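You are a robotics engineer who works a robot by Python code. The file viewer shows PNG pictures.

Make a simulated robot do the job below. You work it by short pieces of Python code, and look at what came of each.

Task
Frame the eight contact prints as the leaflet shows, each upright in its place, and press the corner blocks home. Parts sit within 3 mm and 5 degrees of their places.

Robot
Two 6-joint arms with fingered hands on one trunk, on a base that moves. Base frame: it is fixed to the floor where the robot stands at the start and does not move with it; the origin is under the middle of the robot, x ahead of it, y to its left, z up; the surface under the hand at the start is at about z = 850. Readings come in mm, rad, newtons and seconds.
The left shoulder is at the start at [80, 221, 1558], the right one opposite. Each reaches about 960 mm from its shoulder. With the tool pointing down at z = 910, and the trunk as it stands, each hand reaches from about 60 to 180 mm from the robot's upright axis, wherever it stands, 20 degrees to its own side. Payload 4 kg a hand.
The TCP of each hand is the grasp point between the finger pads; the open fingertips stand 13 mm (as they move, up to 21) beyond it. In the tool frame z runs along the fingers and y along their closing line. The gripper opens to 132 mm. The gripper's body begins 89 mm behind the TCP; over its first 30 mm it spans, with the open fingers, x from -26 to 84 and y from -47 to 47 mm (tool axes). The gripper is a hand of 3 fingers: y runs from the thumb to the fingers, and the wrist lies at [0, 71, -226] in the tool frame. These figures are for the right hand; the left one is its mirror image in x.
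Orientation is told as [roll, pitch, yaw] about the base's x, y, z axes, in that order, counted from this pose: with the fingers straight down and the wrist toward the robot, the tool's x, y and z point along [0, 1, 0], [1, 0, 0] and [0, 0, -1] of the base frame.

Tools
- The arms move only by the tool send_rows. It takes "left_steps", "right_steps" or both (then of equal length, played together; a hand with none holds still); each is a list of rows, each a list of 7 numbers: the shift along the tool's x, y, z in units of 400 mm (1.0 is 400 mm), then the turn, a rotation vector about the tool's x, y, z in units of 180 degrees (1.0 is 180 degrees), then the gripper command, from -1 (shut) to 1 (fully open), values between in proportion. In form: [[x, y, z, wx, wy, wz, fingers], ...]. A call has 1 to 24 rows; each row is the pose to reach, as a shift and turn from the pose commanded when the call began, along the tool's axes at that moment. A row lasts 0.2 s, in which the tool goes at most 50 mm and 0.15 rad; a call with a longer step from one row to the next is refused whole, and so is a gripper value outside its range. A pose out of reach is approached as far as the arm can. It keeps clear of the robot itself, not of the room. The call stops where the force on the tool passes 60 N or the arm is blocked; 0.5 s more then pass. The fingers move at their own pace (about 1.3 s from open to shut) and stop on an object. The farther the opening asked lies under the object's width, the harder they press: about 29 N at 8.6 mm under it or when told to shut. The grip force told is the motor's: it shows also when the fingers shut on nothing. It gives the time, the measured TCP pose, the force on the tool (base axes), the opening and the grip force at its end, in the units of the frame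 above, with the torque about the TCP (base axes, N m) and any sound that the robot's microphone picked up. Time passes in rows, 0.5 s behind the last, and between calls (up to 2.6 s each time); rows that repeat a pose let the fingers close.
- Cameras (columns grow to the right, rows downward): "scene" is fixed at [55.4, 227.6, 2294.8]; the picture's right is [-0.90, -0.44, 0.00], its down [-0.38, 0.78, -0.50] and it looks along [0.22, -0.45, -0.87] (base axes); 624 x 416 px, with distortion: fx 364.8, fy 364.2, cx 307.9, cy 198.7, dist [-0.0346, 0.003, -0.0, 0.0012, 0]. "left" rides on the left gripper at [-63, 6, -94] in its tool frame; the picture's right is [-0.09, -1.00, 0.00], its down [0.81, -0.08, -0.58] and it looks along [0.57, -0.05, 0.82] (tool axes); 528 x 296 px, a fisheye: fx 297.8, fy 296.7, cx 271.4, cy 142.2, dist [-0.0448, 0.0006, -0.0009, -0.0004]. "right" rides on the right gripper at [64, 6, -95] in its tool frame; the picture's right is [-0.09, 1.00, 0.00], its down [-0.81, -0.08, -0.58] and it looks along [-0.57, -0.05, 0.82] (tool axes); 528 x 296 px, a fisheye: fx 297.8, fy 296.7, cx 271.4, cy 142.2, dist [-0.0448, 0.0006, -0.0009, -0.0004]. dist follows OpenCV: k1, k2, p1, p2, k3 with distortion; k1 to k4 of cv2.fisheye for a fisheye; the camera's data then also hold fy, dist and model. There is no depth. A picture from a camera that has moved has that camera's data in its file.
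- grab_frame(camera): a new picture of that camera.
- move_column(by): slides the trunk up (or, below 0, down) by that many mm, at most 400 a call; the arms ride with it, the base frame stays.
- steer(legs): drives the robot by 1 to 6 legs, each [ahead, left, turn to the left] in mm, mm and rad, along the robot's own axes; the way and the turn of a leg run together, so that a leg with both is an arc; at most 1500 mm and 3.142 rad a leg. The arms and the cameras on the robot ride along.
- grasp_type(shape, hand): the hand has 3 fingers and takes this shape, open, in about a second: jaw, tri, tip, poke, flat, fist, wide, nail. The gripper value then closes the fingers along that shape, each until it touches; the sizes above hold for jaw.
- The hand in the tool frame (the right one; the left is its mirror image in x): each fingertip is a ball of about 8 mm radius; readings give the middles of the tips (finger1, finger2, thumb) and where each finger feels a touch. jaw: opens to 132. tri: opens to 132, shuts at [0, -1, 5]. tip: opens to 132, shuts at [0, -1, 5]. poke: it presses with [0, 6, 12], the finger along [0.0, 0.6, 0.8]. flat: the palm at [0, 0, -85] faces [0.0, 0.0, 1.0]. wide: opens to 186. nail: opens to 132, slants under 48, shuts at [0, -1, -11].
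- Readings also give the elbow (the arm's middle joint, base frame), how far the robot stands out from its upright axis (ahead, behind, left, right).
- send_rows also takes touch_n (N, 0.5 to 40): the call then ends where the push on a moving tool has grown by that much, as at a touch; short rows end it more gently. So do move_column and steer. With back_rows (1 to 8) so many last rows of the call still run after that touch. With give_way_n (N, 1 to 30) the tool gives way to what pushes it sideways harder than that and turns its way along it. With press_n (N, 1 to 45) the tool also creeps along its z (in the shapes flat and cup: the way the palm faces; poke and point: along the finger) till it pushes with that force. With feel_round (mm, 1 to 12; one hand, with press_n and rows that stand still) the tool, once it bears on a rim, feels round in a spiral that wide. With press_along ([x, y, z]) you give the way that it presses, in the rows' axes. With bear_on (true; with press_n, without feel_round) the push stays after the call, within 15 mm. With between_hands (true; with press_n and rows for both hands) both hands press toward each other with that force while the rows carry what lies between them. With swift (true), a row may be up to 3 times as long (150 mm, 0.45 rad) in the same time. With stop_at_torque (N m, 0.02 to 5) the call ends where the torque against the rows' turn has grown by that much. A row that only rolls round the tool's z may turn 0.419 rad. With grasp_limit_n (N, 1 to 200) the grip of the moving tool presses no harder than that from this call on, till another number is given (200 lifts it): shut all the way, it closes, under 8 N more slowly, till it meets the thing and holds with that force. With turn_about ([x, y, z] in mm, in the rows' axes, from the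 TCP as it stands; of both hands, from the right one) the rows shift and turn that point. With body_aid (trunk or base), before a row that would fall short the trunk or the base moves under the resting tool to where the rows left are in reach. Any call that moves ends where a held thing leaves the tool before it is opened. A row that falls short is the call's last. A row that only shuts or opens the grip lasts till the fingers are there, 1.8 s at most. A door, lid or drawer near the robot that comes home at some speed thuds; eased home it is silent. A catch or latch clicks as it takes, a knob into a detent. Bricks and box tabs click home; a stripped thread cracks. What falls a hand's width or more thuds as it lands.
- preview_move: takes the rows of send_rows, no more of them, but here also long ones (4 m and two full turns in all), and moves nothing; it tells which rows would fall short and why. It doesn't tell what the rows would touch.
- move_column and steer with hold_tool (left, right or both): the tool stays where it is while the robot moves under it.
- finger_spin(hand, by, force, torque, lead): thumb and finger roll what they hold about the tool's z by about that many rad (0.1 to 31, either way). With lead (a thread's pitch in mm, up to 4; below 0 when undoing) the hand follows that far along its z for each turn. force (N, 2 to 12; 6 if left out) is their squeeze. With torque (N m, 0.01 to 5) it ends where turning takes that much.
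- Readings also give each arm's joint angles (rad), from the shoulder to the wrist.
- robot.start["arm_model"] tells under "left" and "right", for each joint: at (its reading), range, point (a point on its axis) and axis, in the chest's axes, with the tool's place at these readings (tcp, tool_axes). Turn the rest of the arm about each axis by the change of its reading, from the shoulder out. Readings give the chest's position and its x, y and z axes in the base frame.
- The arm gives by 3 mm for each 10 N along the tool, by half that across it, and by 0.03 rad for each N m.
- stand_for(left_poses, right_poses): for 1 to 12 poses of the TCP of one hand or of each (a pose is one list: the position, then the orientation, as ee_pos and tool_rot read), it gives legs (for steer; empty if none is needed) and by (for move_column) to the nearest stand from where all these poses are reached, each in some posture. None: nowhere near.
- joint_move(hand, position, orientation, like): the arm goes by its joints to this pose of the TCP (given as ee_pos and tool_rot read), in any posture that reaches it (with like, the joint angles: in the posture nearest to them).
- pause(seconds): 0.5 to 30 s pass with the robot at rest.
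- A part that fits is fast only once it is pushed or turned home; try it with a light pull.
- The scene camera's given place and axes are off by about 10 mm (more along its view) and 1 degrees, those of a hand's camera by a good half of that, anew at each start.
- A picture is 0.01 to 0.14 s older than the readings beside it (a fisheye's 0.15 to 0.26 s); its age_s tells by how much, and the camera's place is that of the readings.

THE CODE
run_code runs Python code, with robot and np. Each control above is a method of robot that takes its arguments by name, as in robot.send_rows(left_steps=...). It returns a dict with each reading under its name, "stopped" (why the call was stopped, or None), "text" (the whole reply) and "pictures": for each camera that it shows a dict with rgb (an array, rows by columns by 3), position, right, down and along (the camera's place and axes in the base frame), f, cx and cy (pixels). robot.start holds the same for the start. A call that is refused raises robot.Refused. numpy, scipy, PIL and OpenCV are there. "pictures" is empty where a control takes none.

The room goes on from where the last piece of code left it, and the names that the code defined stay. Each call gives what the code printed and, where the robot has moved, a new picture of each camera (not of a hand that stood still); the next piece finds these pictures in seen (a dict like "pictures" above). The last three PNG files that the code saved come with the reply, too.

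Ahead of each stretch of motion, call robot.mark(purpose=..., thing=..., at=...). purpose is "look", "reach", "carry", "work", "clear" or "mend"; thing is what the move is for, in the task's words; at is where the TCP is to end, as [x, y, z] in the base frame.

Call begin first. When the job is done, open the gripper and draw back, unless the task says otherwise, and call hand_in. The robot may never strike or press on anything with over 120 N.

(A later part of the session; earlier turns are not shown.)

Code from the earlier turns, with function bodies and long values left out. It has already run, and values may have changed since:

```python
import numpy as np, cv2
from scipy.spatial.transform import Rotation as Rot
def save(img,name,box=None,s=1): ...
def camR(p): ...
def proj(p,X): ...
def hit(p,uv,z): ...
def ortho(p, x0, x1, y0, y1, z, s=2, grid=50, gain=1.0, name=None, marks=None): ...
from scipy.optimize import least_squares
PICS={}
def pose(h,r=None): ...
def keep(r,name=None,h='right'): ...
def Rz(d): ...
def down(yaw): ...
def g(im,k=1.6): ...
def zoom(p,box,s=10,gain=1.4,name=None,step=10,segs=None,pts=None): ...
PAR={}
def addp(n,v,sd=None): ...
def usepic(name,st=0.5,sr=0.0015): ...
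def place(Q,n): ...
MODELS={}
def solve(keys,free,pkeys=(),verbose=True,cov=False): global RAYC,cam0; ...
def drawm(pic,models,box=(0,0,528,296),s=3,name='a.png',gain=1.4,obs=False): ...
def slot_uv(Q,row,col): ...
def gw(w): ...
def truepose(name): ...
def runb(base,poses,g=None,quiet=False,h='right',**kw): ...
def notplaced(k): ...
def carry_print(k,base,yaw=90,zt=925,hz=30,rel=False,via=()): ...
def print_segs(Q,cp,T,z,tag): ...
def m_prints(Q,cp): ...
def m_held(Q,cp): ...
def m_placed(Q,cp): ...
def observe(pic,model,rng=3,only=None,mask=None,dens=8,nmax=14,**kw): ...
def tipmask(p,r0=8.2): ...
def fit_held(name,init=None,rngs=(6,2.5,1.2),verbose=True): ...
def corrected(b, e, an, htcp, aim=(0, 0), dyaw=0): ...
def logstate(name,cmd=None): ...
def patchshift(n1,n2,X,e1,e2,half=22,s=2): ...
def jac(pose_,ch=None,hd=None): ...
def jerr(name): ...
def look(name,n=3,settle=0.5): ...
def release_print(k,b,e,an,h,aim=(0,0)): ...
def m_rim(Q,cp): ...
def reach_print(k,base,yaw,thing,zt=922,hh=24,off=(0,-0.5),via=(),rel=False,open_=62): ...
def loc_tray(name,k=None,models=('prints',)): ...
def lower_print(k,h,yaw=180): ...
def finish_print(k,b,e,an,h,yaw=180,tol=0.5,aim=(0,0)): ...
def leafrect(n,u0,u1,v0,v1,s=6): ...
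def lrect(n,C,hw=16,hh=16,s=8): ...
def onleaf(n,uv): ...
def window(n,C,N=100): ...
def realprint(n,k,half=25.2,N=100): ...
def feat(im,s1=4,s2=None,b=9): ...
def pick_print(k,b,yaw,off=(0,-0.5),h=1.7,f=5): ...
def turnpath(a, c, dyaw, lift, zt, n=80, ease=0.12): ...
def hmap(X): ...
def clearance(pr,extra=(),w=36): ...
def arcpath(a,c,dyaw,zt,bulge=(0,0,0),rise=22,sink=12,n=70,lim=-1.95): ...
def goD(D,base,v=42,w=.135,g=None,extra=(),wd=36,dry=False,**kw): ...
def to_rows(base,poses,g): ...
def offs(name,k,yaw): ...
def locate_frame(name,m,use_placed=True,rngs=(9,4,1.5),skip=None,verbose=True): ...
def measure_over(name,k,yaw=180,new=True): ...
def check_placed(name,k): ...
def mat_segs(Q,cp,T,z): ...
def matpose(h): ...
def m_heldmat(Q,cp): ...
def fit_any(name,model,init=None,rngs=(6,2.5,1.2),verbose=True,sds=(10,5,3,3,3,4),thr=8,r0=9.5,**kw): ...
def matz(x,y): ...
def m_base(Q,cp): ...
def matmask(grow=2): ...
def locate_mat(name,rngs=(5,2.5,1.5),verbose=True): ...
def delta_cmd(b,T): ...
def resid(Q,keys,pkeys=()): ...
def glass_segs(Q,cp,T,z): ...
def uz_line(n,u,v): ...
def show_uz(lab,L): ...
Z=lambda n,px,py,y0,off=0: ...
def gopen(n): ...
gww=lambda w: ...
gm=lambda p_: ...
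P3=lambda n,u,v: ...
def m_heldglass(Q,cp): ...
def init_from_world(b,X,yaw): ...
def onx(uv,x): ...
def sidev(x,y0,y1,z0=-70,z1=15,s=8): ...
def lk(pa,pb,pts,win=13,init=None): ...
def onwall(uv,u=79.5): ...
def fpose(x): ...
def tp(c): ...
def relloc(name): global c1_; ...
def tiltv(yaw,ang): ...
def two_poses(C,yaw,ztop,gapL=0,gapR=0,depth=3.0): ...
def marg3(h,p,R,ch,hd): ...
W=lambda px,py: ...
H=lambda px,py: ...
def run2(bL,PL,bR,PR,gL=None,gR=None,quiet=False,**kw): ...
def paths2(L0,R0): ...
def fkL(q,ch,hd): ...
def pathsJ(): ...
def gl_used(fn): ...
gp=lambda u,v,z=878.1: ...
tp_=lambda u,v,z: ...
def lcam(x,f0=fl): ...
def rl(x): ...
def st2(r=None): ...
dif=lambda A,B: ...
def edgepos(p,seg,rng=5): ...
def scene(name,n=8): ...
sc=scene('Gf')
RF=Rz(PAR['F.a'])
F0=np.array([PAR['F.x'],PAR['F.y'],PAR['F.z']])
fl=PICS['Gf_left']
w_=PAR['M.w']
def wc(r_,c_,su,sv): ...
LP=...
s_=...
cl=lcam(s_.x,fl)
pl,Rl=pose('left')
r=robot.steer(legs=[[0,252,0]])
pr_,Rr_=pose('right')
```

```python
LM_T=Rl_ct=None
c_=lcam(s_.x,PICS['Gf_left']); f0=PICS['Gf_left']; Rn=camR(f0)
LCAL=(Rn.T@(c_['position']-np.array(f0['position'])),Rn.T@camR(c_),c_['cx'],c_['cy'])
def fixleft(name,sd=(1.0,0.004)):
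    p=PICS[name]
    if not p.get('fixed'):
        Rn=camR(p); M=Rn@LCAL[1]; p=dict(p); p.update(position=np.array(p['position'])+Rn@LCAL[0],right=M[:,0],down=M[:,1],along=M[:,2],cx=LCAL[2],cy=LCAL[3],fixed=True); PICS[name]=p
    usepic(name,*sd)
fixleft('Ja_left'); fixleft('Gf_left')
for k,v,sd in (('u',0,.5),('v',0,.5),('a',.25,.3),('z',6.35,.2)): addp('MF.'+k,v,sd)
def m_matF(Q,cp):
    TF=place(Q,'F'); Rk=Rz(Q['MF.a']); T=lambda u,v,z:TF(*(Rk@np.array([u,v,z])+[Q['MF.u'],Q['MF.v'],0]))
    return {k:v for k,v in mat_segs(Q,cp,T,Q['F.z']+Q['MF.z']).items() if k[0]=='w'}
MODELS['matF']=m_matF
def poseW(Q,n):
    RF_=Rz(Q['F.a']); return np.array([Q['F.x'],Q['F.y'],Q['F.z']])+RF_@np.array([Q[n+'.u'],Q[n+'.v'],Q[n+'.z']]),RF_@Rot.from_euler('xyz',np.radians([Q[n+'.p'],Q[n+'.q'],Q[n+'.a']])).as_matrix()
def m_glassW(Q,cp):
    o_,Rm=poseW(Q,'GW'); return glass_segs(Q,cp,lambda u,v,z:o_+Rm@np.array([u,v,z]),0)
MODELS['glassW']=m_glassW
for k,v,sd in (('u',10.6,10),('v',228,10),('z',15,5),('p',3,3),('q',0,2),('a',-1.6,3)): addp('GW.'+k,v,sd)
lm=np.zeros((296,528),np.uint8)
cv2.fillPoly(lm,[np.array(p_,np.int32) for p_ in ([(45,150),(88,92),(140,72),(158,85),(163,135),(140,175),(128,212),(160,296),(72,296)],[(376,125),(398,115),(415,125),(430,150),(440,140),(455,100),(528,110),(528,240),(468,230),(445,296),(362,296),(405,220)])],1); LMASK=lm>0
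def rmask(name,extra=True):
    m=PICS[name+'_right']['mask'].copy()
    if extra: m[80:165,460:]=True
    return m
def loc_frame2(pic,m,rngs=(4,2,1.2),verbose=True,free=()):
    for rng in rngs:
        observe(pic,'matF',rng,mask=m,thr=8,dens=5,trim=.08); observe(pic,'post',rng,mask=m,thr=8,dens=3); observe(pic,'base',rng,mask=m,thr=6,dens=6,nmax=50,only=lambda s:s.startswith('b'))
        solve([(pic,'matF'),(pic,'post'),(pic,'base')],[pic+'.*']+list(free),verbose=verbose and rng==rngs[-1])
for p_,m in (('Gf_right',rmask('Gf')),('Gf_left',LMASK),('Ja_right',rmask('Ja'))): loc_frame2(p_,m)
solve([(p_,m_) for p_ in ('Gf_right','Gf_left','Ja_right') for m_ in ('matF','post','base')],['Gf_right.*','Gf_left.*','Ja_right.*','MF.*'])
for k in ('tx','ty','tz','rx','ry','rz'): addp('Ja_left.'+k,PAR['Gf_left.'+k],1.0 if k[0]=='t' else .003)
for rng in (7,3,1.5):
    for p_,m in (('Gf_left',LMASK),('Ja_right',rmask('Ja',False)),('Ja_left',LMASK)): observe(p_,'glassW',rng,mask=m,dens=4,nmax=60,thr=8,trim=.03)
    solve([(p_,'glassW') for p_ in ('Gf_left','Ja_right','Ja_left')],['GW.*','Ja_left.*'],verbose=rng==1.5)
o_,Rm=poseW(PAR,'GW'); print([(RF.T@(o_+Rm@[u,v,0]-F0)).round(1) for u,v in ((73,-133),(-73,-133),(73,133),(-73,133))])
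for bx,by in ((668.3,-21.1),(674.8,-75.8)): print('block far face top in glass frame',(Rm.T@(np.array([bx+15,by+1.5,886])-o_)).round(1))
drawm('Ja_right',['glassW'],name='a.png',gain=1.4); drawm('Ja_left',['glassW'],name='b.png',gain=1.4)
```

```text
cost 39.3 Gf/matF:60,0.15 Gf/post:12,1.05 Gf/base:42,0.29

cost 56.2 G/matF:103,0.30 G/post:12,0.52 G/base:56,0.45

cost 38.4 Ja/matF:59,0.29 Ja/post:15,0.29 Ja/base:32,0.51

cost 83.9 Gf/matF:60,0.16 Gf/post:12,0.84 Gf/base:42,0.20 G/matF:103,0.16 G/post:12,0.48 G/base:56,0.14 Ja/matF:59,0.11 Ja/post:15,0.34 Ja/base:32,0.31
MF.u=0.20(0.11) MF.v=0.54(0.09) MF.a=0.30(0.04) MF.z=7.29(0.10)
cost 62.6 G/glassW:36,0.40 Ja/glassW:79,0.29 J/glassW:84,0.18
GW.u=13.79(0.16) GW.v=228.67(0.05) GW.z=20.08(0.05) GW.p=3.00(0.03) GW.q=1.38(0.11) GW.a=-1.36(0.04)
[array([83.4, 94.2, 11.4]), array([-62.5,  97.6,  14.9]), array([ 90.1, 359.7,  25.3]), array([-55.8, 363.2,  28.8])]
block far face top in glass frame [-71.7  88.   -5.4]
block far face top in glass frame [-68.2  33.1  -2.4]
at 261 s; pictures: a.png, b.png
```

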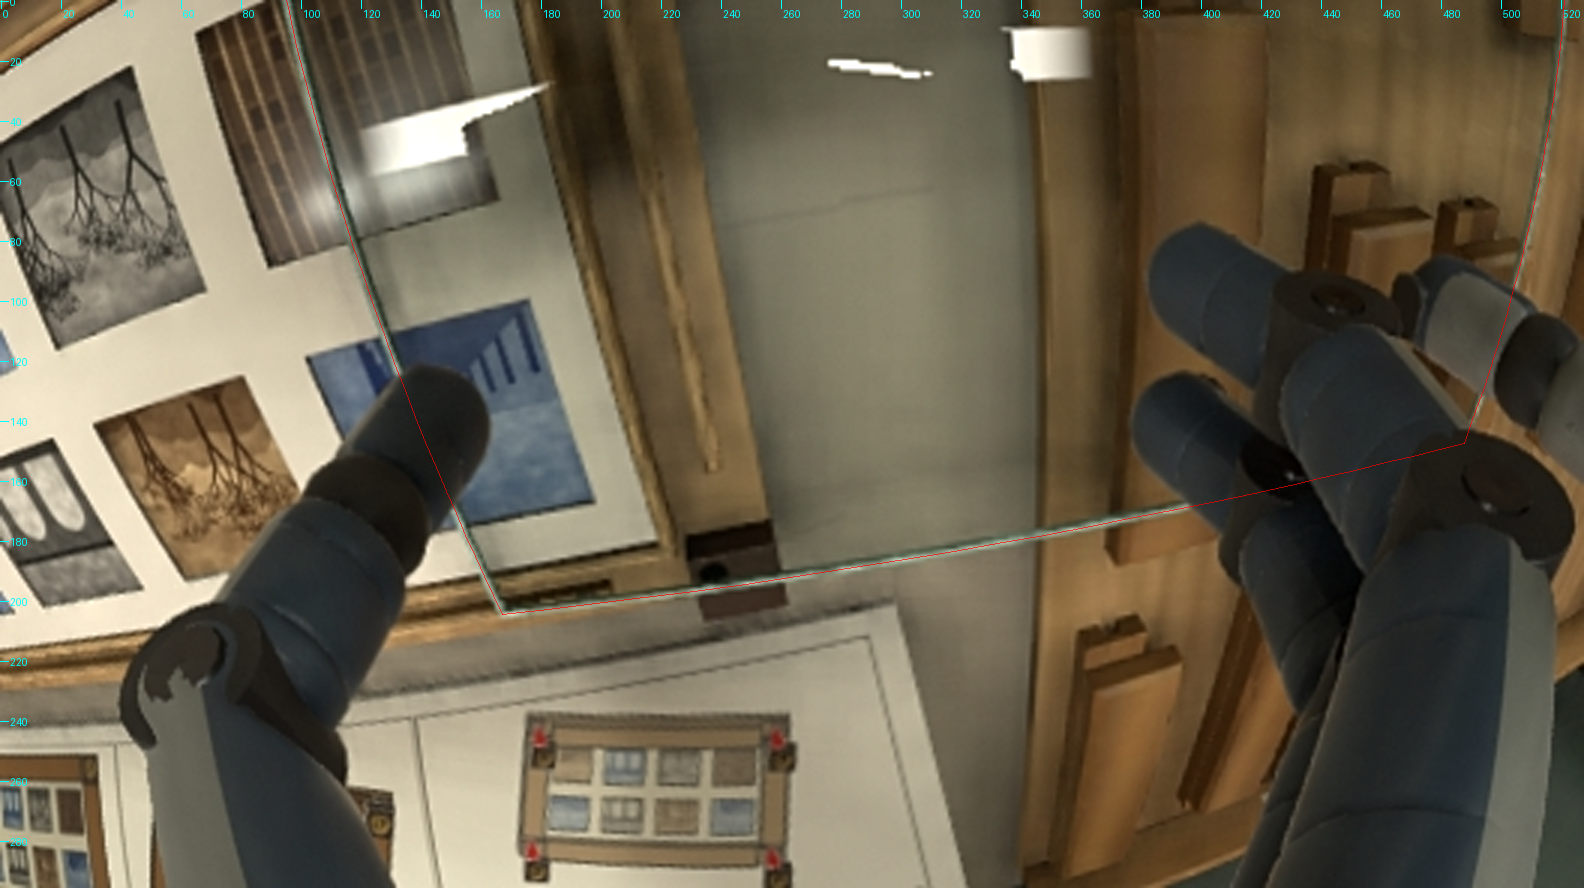

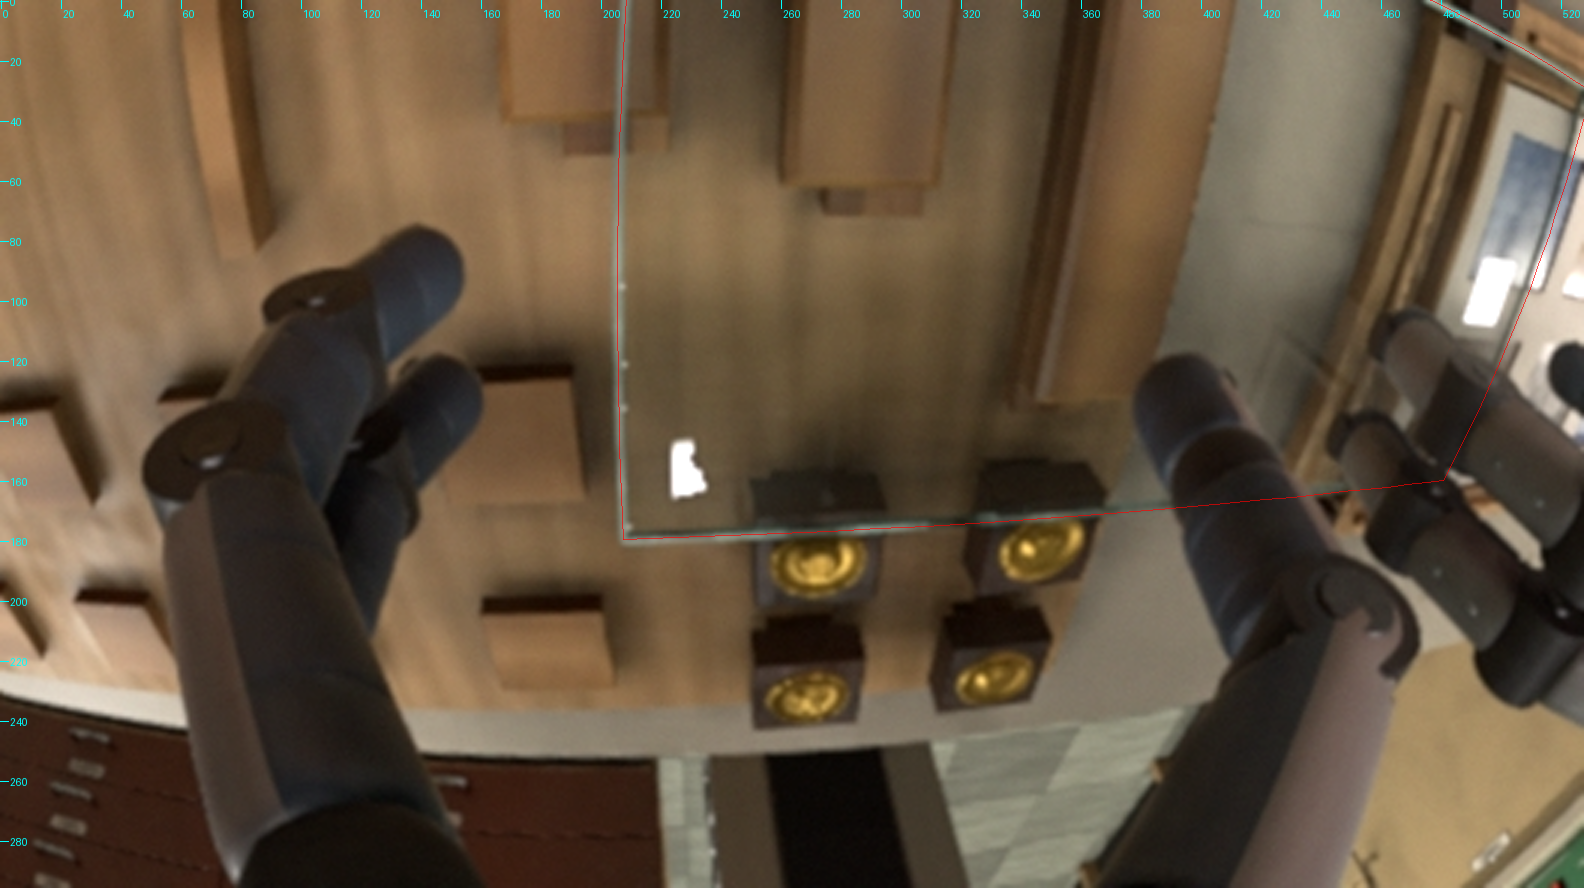

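```python
b=truepose('Ja_right'); pr_,Rr_=pose('right'); print(b[0]-pr_)
cur=(b[0],b[1]); o_,Rm=poseW(PAR,'GW')
def hand_tilt(yawrel,tilt): y=PAR['F.a']+yawrel; return tiltv(y,tilt)@down(y+90)
Rd=hand_tilt(-1.4,5.2); thumb=np.array([0,-36.2,4]); pd=o_+Rm@[0,-116,0]+[0,0,7.7+1.0]-Rd@thumb
robot.mark(purpose='mend',thing='glass',at=[float(v) for v in pd])
mid=lambda s,z: (np.r_[(cur[0]+(pd-cur[0])*s)[:2],z],Rot.from_rotvec(Rot.from_matrix(Rd@cur[1].T).as_rotvec()*s).as_matrix()@cur[1])
r=runb(cur,[mid(.5,cur[0][2]-8),mid(.9,pd[2]+16),mid(1,pd[2]+8),mid(1,pd[2]+3),(pd,Rd)],g=gw(55))
print(pd)
def drag(p0,R0_,dvec,n,yaw0,yaw1,t0,t1,N=3.5,still=3):
    P_=[(p0,R0_)]*still+[(p0+RF@np.array(dvec)*s,hand_tilt(yaw0+(yaw1-yaw0)*s,t0+(t1-t0)*s)) for s in np.linspace(0,1,n+1)[1:]]
    r=runb((p0,R0_),P_+[P_[-1]],press_n=N); return r,P_[-1]
r,cmdD=drag(pd,Rd,[0,-45,0],6,-1.4,-1.4,5.2,4.2,still=4)
look('Jb'); PICS['Jb_left']=robot.grab_frame(camera='left')['pictures']['left']; st2()
save(g(PICS['Jb_right']['rgb'],1.3),'a.png',s=2); save(g(PICS['Jb_left']['rgb'],1.3),'b.png',s=2)
```

```text
[-1.35  1.04  1.6 ]
t 263.3 stop: None | pos [764.2, -183.9, 892.1] rpy [ 0.  -5.  92.9] F [0.7, 0.1, 0.5] T [-0.04, -0.02, 0.02] w 55.1 gf 0.0
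    right_touch: [-, -, [4.9, -39.8, 13.9]]
    right joints allow a turn about the tool's z of: [0.175, -1.745]
[ 763.83 -183.8   894.94]
t 266.0 stop: None | pos [767.0, -229.5, 887.4] rpy [ 0.1 -4.3 92.8] F [0.1, 0.8, 3.0] T [0.12, -0.03, 0.02] w 54.5 gf 0.1
    right_touch: [[7.2, 35.5, 14.9], [-12.5, 35.6, 13.9], -]
    right joints allow a turn about the tool's z of: [0.349, -1.571]
t 266.5 None L [747.8, 0.2, 929.5] [-0.37, -0.17, 0.13] None 
   R [767.2, -229.6, 887.4] [-0.45, 0.1, 3.29] [[7.3, 36.1, 15.1], [-10.9, 36.5, 14.0], None] [84.1, -182.3, 0.039] None
at 267 s; pictures: scene, right, a.png, b.png
```

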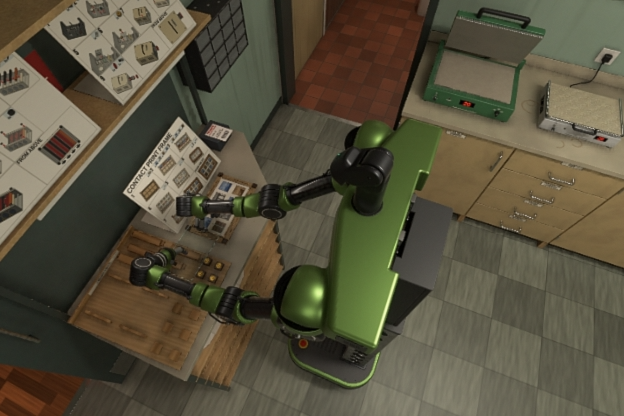

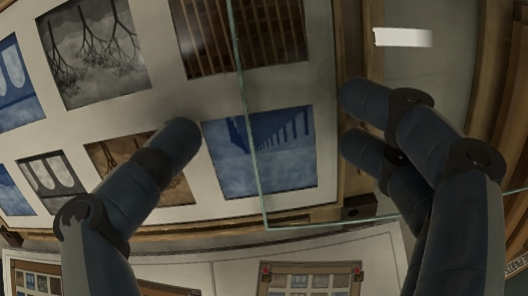

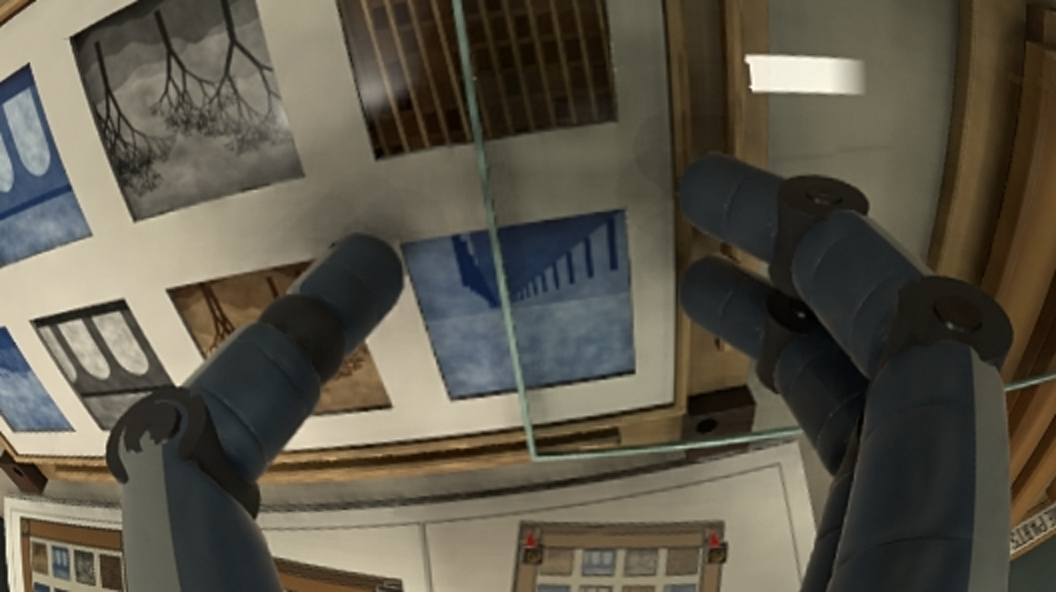

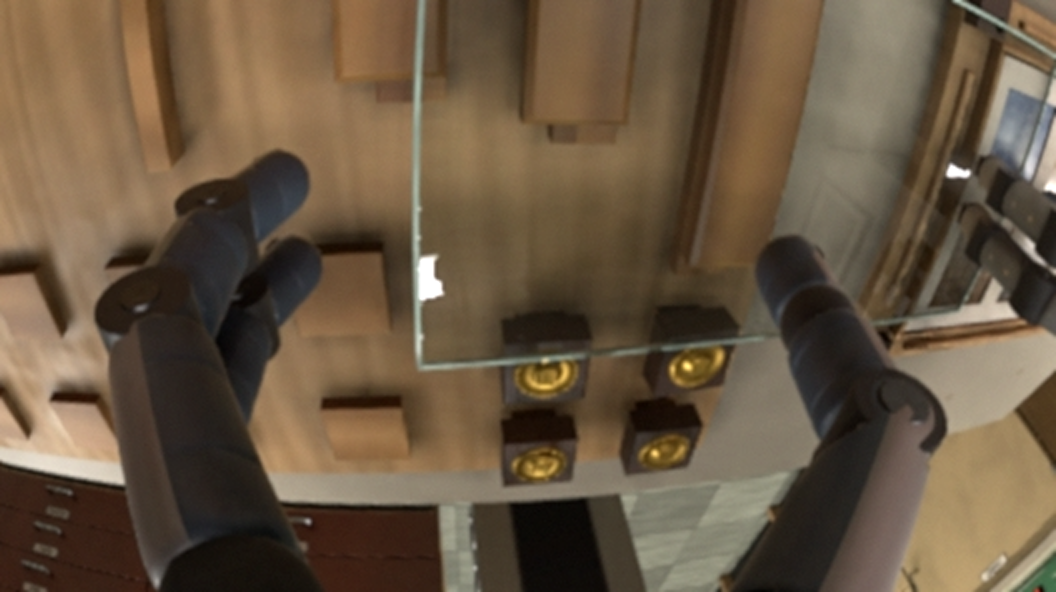

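```python
def loc_glass(name,left=False,rngs=(7,3,1.5),extra=False,verbose=False,sds=(8,8,3,1.5,1.5,3)):
    pic=name+'_right'; m=rmask(name,extra); loc_frame2(pic,m,rngs=(5,2.5,1.2),verbose=verbose); keys=[(pic,m)]
    for k,sd in zip('uvzpqa',sds): addp('GW.'+k,PAR['GW.'+k],sd)
    if left:
        fixleft(name+'_left'); keys.append((name+'_left',LMASK))
        for k in ('tx','ty','tz','rx','ry','rz'): addp(name+'_left.'+k,PAR['Ja_left.'+k],.7 if k[0]=='t' else .002)
    for rng in rngs:
        for p_,m_ in keys: observe(p_,'glassW',rng,mask=m_,dens=4,nmax=60,thr=8,trim=.03)
        solve([(p_,'glassW') for p_,_ in keys],['GW.*']+([name+'_left.*'] if left else []),verbose=rng==rngs[-1])
    o_,Rm=poseW(PAR,'GW'); print('corners',[(RF.T@(o_+Rm@[u,v,0]-F0)).round(1).tolist() for u,v in ((73.4,-133.7),(-73.4,-133.7),(73.4,133.7),(-73.4,133.7))])
    return truepose(pic),o_,Rm
b,o_,Rm=loc_glass('Jb',left=True)
Rd=hand_tilt(-1.4,7.0); thumb=np.array([0,-75,4]); pd=o_+Rm@[0,-117,0]+[0,0,7.7+2.0]-Rd@thumb
cur=(b[0]+[0,0,-1],b[1]); print(pd,cur[0])
robot.mark(purpose='mend',thing='glass',at=[float(v) for v in pd])
r=runb(cur,[(cur[0]+[0,0,9],cur[1]),mid(.3,pd[2]+10),mid(.65,pd[2]+12),mid(.95,pd[2]+10),mid(1,pd[2]+4),(pd,Rd)],g=[gw(55)]+[1.0]*5)
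r,cmdD=drag(pd,Rd,[0,-50,0],7,-1.4,-1.4,7.0,6.5,N=4,still=4)
look('Jc'); PICS['Jc_left']=robot.grab_frame(camera='left')['pictures']['left']; st2()
save(g(PICS['Jc_right']['rgb'],1.3),'a.png',s=2); save(g(PICS['Jc_left']['rgb'],1.3),'b.png',s=2)
```

```text
cost 20.8 Jb/glassW:41,0.15 J/glassW:80,0.13
GW.u=13.79(0.62) GW.v=227.56(0.08) GW.z=21.68(0.52) GW.p=5.07(0.12) GW.q=-1.02(0.22) GW.a=-1.21(0.05)
corners [[84.6, 92.9, 11.2], [-62.2, 96.0, 8.6], [89.8, 359.2, 34.8], [-57.0, 362.3, 32.2]]
[ 762.57 -147.36  899.12] [ 766.47 -228.03  888.62]
t 268.5 stop: None | pos [763.8, -148.0, 895.9] rpy [-0.1 -6.6 92.8] F [-0.1, 0.1, 0.6] T [-0.06, -0.02, -0.02] w 131.1 gf 0.1
    right_touch: [-, -, [0.3, -76.0, 12.1]]
    right joints allow a turn about the tool's z of: [0.0, -1.745]
t 271.3 stop: None | pos [765.7, -198.3, 891.2] rpy [-0.3 -5.7 92.9] F [0.4, 0.9, 3.6] T [-0.27, -0.01, 0.02] w 131.0 gf 0.1
    right_touch: [-, -, [-0.4, -74.9, 10.8]]
    right joints allow a turn about the tool's z of: [0.175, -1.571]
t 271.9 None L [747.8, 0.5, 929.5] [-0.7, -0.21, 0.12] None 
   R [765.6, -198.2, 891.1] [0.09, 1.03, 4.21] [None, None, [-0.4, -76.4, 10.5]] [84.1, -182.3, 0.039] None
at 272 s; pictures: scene, right, a.png, b.png
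```

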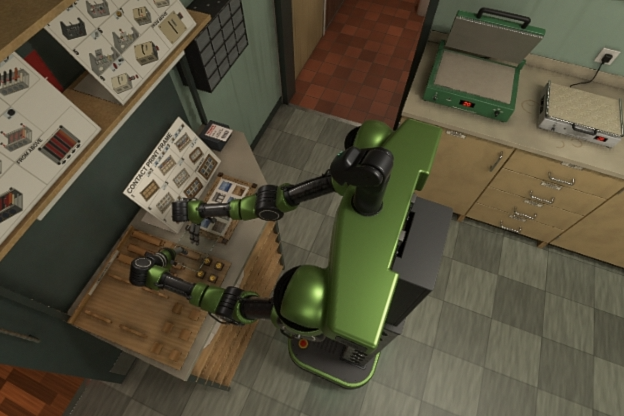

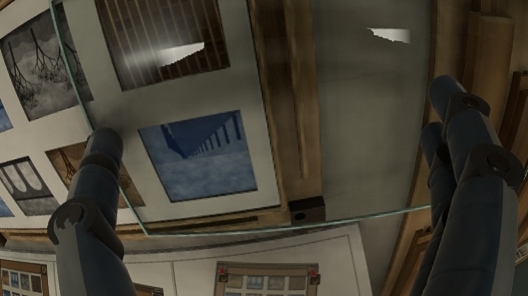

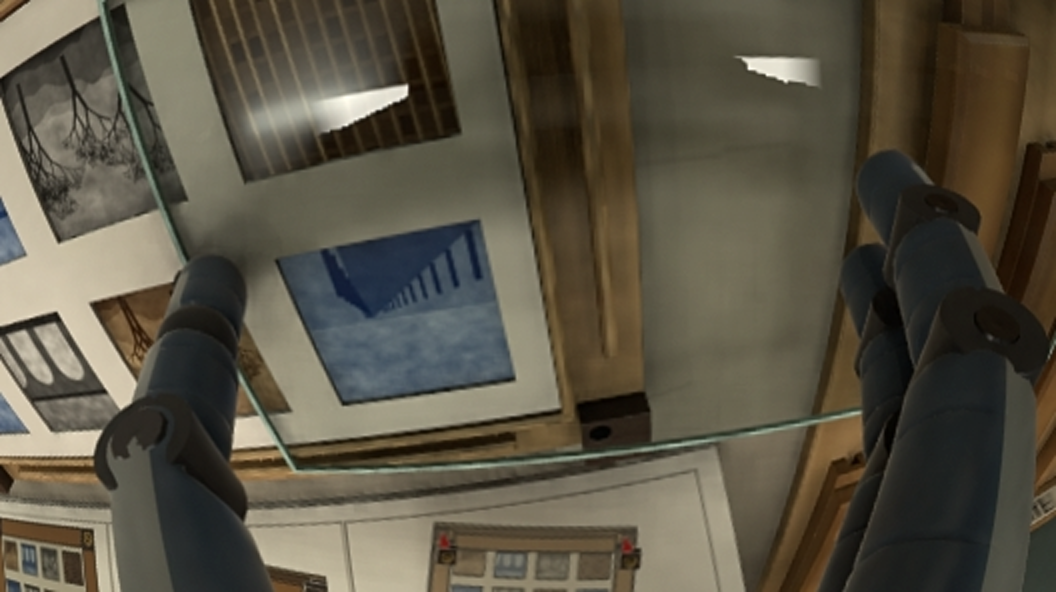

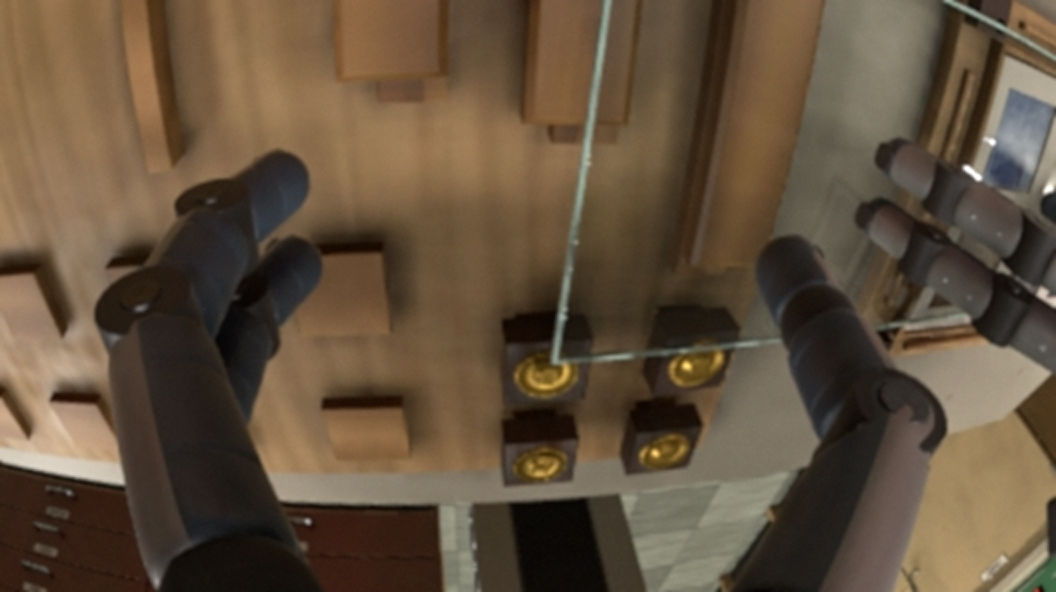

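```python
PAR['GW.v']-=49; PAR['GW.u']+=2; PAR['GW.z']-=2.5; PAR['GW.p']=4
b,o_,Rm=loc_glass('Jc',left=True)
tp3=b[0]+b[1]@[0,-75.5,4]; print('thumb in glass',(Rm.T@(tp3-o_)).round(1),'in frame',(RF.T@(tp3-F0)).round(1))
drawm('Jc_right',['glassW','matF'],name='a.png',gain=1.4)
```

```text
cost 10.8 Jc/glassW:65,0.13 J/glassW:69,0.14
GW.u=11.55(0.57) GW.v=182.91(0.42) GW.z=19.19(0.47) GW.p=4.32(0.09) GW.q=-1.44(0.15) GW.a=-0.79(0.10)
corners [[83.3, 48.6, 11.0], [-63.4, 50.6, 7.3], [86.5, 315.2, 31.1], [-60.2, 317.2, 27.4]]
thumb in glass [  -0.1 -122.2    6.3] in frame [ 9.9 60.6 16.3]
at 272 s; pictures: a.png
```

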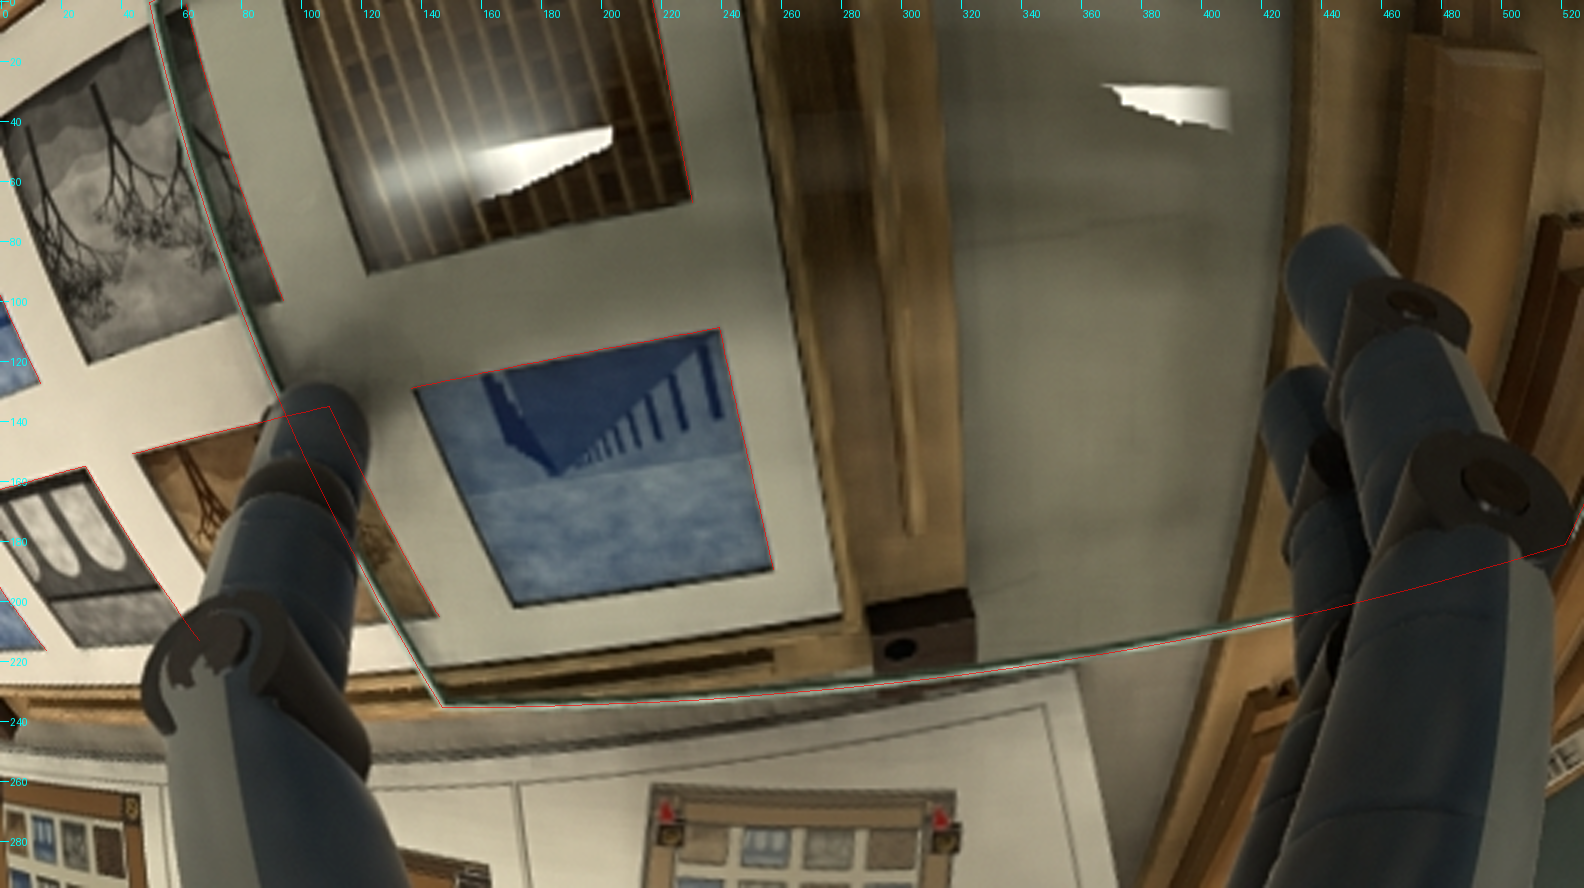

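```python
p0=b[0].copy(); Rd=hand_tilt(-1.4,6.5)
robot.mark(purpose='mend',thing='glass',at=[float(v) for v in p0+RF@[-1,-78,0]])
P_=[(p0+RF@np.array([-1,-78,0.])*s,Rd) for s in (.1,.28,.48,.68,.88,1,1)]
r=runb((p0,Rd),P_,press_n=4.5)
look('Jd'); PICS['Jd_left']=robot.grab_frame(camera='left')['pictures']['left']; st2()
PAR['GW.v']-=72; PAR['GW.u']-=1; PAR['GW.z']=10.5; PAR['GW.p']=0.4; PAR['GW.q']=-.8
b,o_,Rm=loc_glass('Jd',left=False,rngs=(10,5,2.5,1.5),sds=(8,8,1,.5,.5,3))
tp3=b[0]+b[1]@[0,-75.5,4]; print('thumb in glass',(Rm.T@(tp3-o_)).round(1),'in frame',(RF.T@(tp3-F0)).round(1))
drawm('Jd_right',['glassW','matF'],name='a.png',gain=1.4); save(g(PICS['Jd_left']['rgb'],1.3),'b.png',s=2)
```

```text
t 274.0 stop: None | pos [772.1, -276.4, 889.3] rpy [-0.3 -5.2 92.6] F [-0.1, 0.7, 8.0] T [-0.59, -0.04, -0.04] w 131.4 gf 0.0
    right_touch: [-, -, [-0.6, -76.3, 10.9]]
    right joints allow a turn about the tool's z of: [0.524, -1.571]
t 274.5 None L [747.9, 0.0, 929.6] [0.21, -0.01, 0.1] None 
   R [770.2, -276.3, 889.4] [-0.14, 0.17, 6.42] [None, None, [-0.2, -75.8, 10.0]] [84.1, -182.3, 0.039] None
cost 20.8 Jd/glassW:28,0.38
GW.u=0.77(1.33) GW.v=112.24(0.87) GW.z=10.30(0.99) GW.p=0.24(0.29) GW.q=-0.81(0.43) GW.a=1.23(0.32)
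corners [[77.0, -19.9, 10.8], [-69.7, -23.0, 8.7], [71.3, 247.5, 11.9], [-75.5, 244.3, 9.8]]
thumb in glass [   5.5 -129.4    4.6] in frame [  9.  -17.   14.4]
at 274 s; pictures: scene, right, a.png, b.png
```

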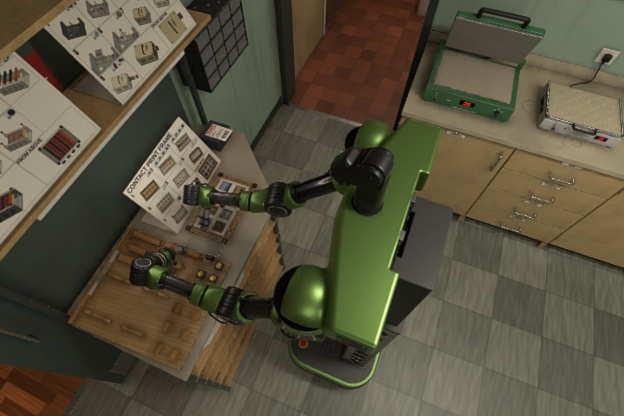

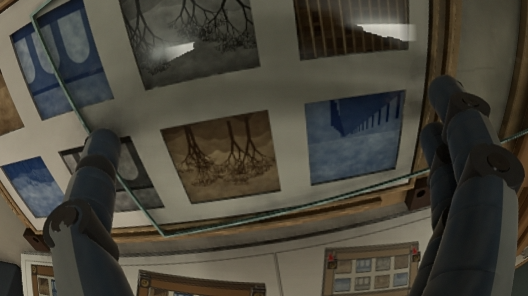

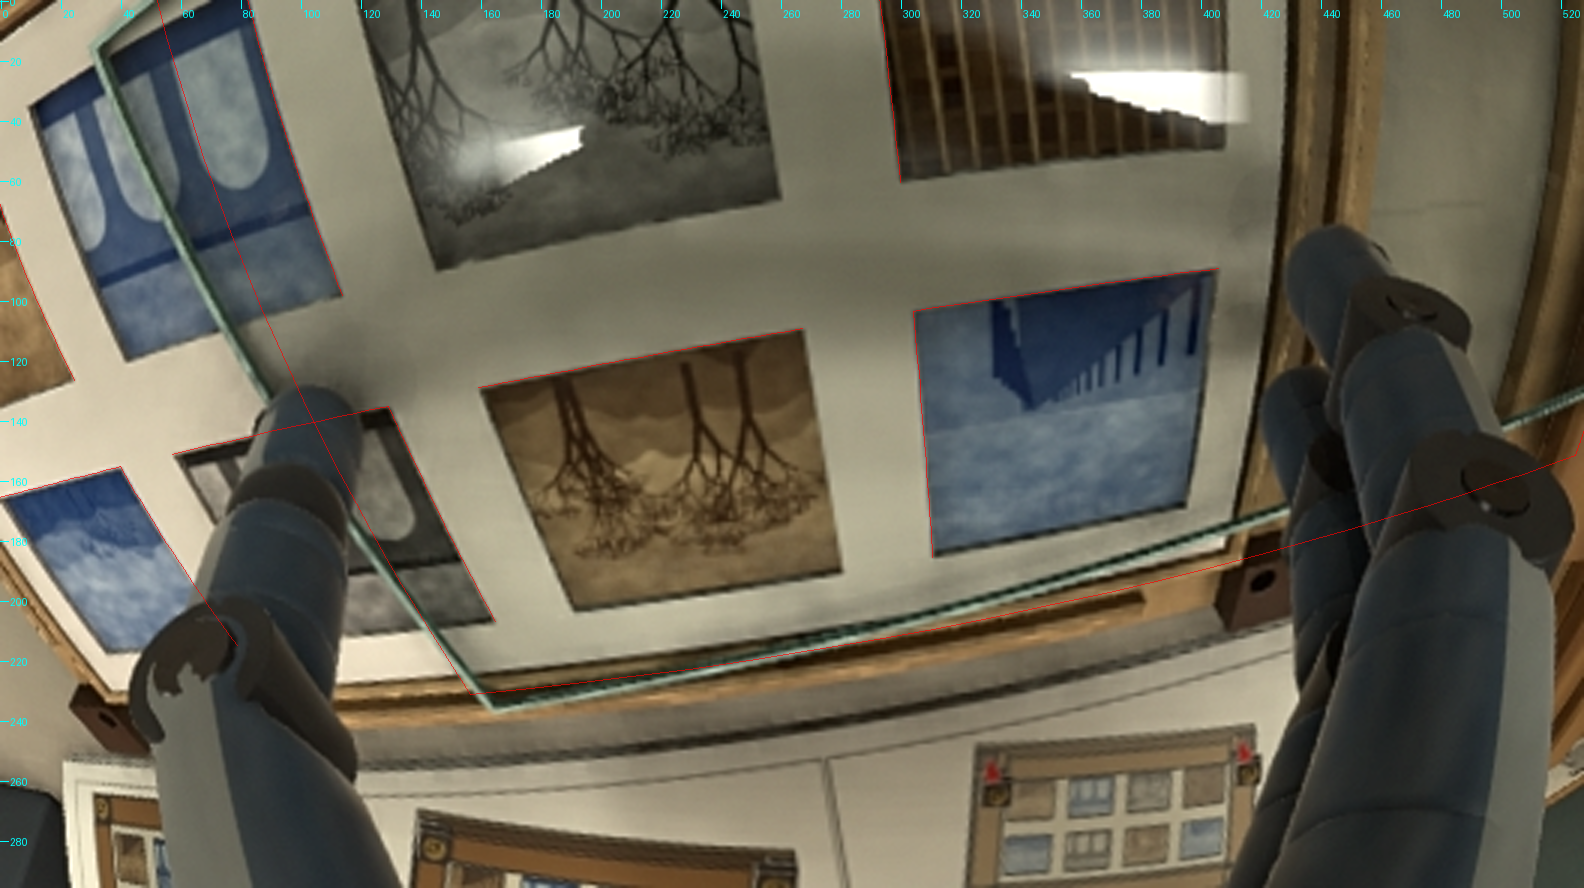

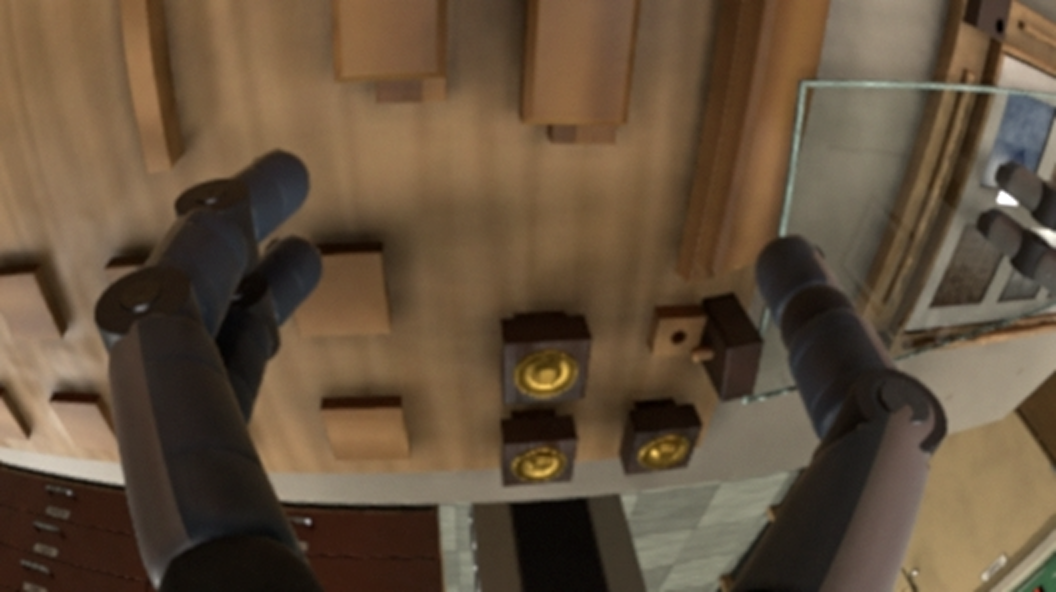

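```python
fr=[robot.grab_frame(camera='left')['pictures']['left'] for i in range(6)]; p=dict(fr[0]); p['rgb']=np.mean([f_['rgb'] for f_ in fr],0).astype(np.uint8); PICS['Jd_left']=p
a1=zoom(p,(300,0,460,240),s=5,gain=1.8); a2=zoom(PICS['Jc_left'],(300,0,460,240),s=5,gain=1.8); save(np.hstack([a1,a2]),'a.png')
PAR.update({'GW.u':-1,'GW.v':110,'GW.z':13,'GW.p':1.8,'GW.q':-.5,'GW.a':4.5})
b,o_,Rm=loc_glass('Jd',left=True,rngs=(12,6,2.5,1.5),sds=(8,8,3,2,2,3))
tp3=b[0]+b[1]@[0,-75.5,4]; print('thumb in glass',(Rm.T@(tp3-o_)).round(1),'in frame',(RF.T@(tp3-F0)).round(1))
drawm('Jd_right',['glassW'],name='b.png',gain=1.4,s=2)
sc=scene('Jd'); zoom(sc,(170,225,250,295),s=12,gain=1.5,name='c.png');
```

```text
cost 23.6 Jd/glassW:63,0.13 J/glassW:24,0.20
GW.u=-3.82(0.56) GW.v=102.81(0.39) GW.z=9.07(0.22) GW.p=1.02(0.21) GW.q=-0.50(0.29) GW.a=7.96(0.24)
corners [[87.4, -19.4, 7.3], [-58.0, -39.7, 6.0], [50.3, 245.4, 12.1], [-95.0, 225.0, 10.8]]
thumb in glass [  -3.9 -120.3    7.6] in frame [  9.  -17.   14.4]
at 274 s; pictures: a.png, b.png, c.png
```

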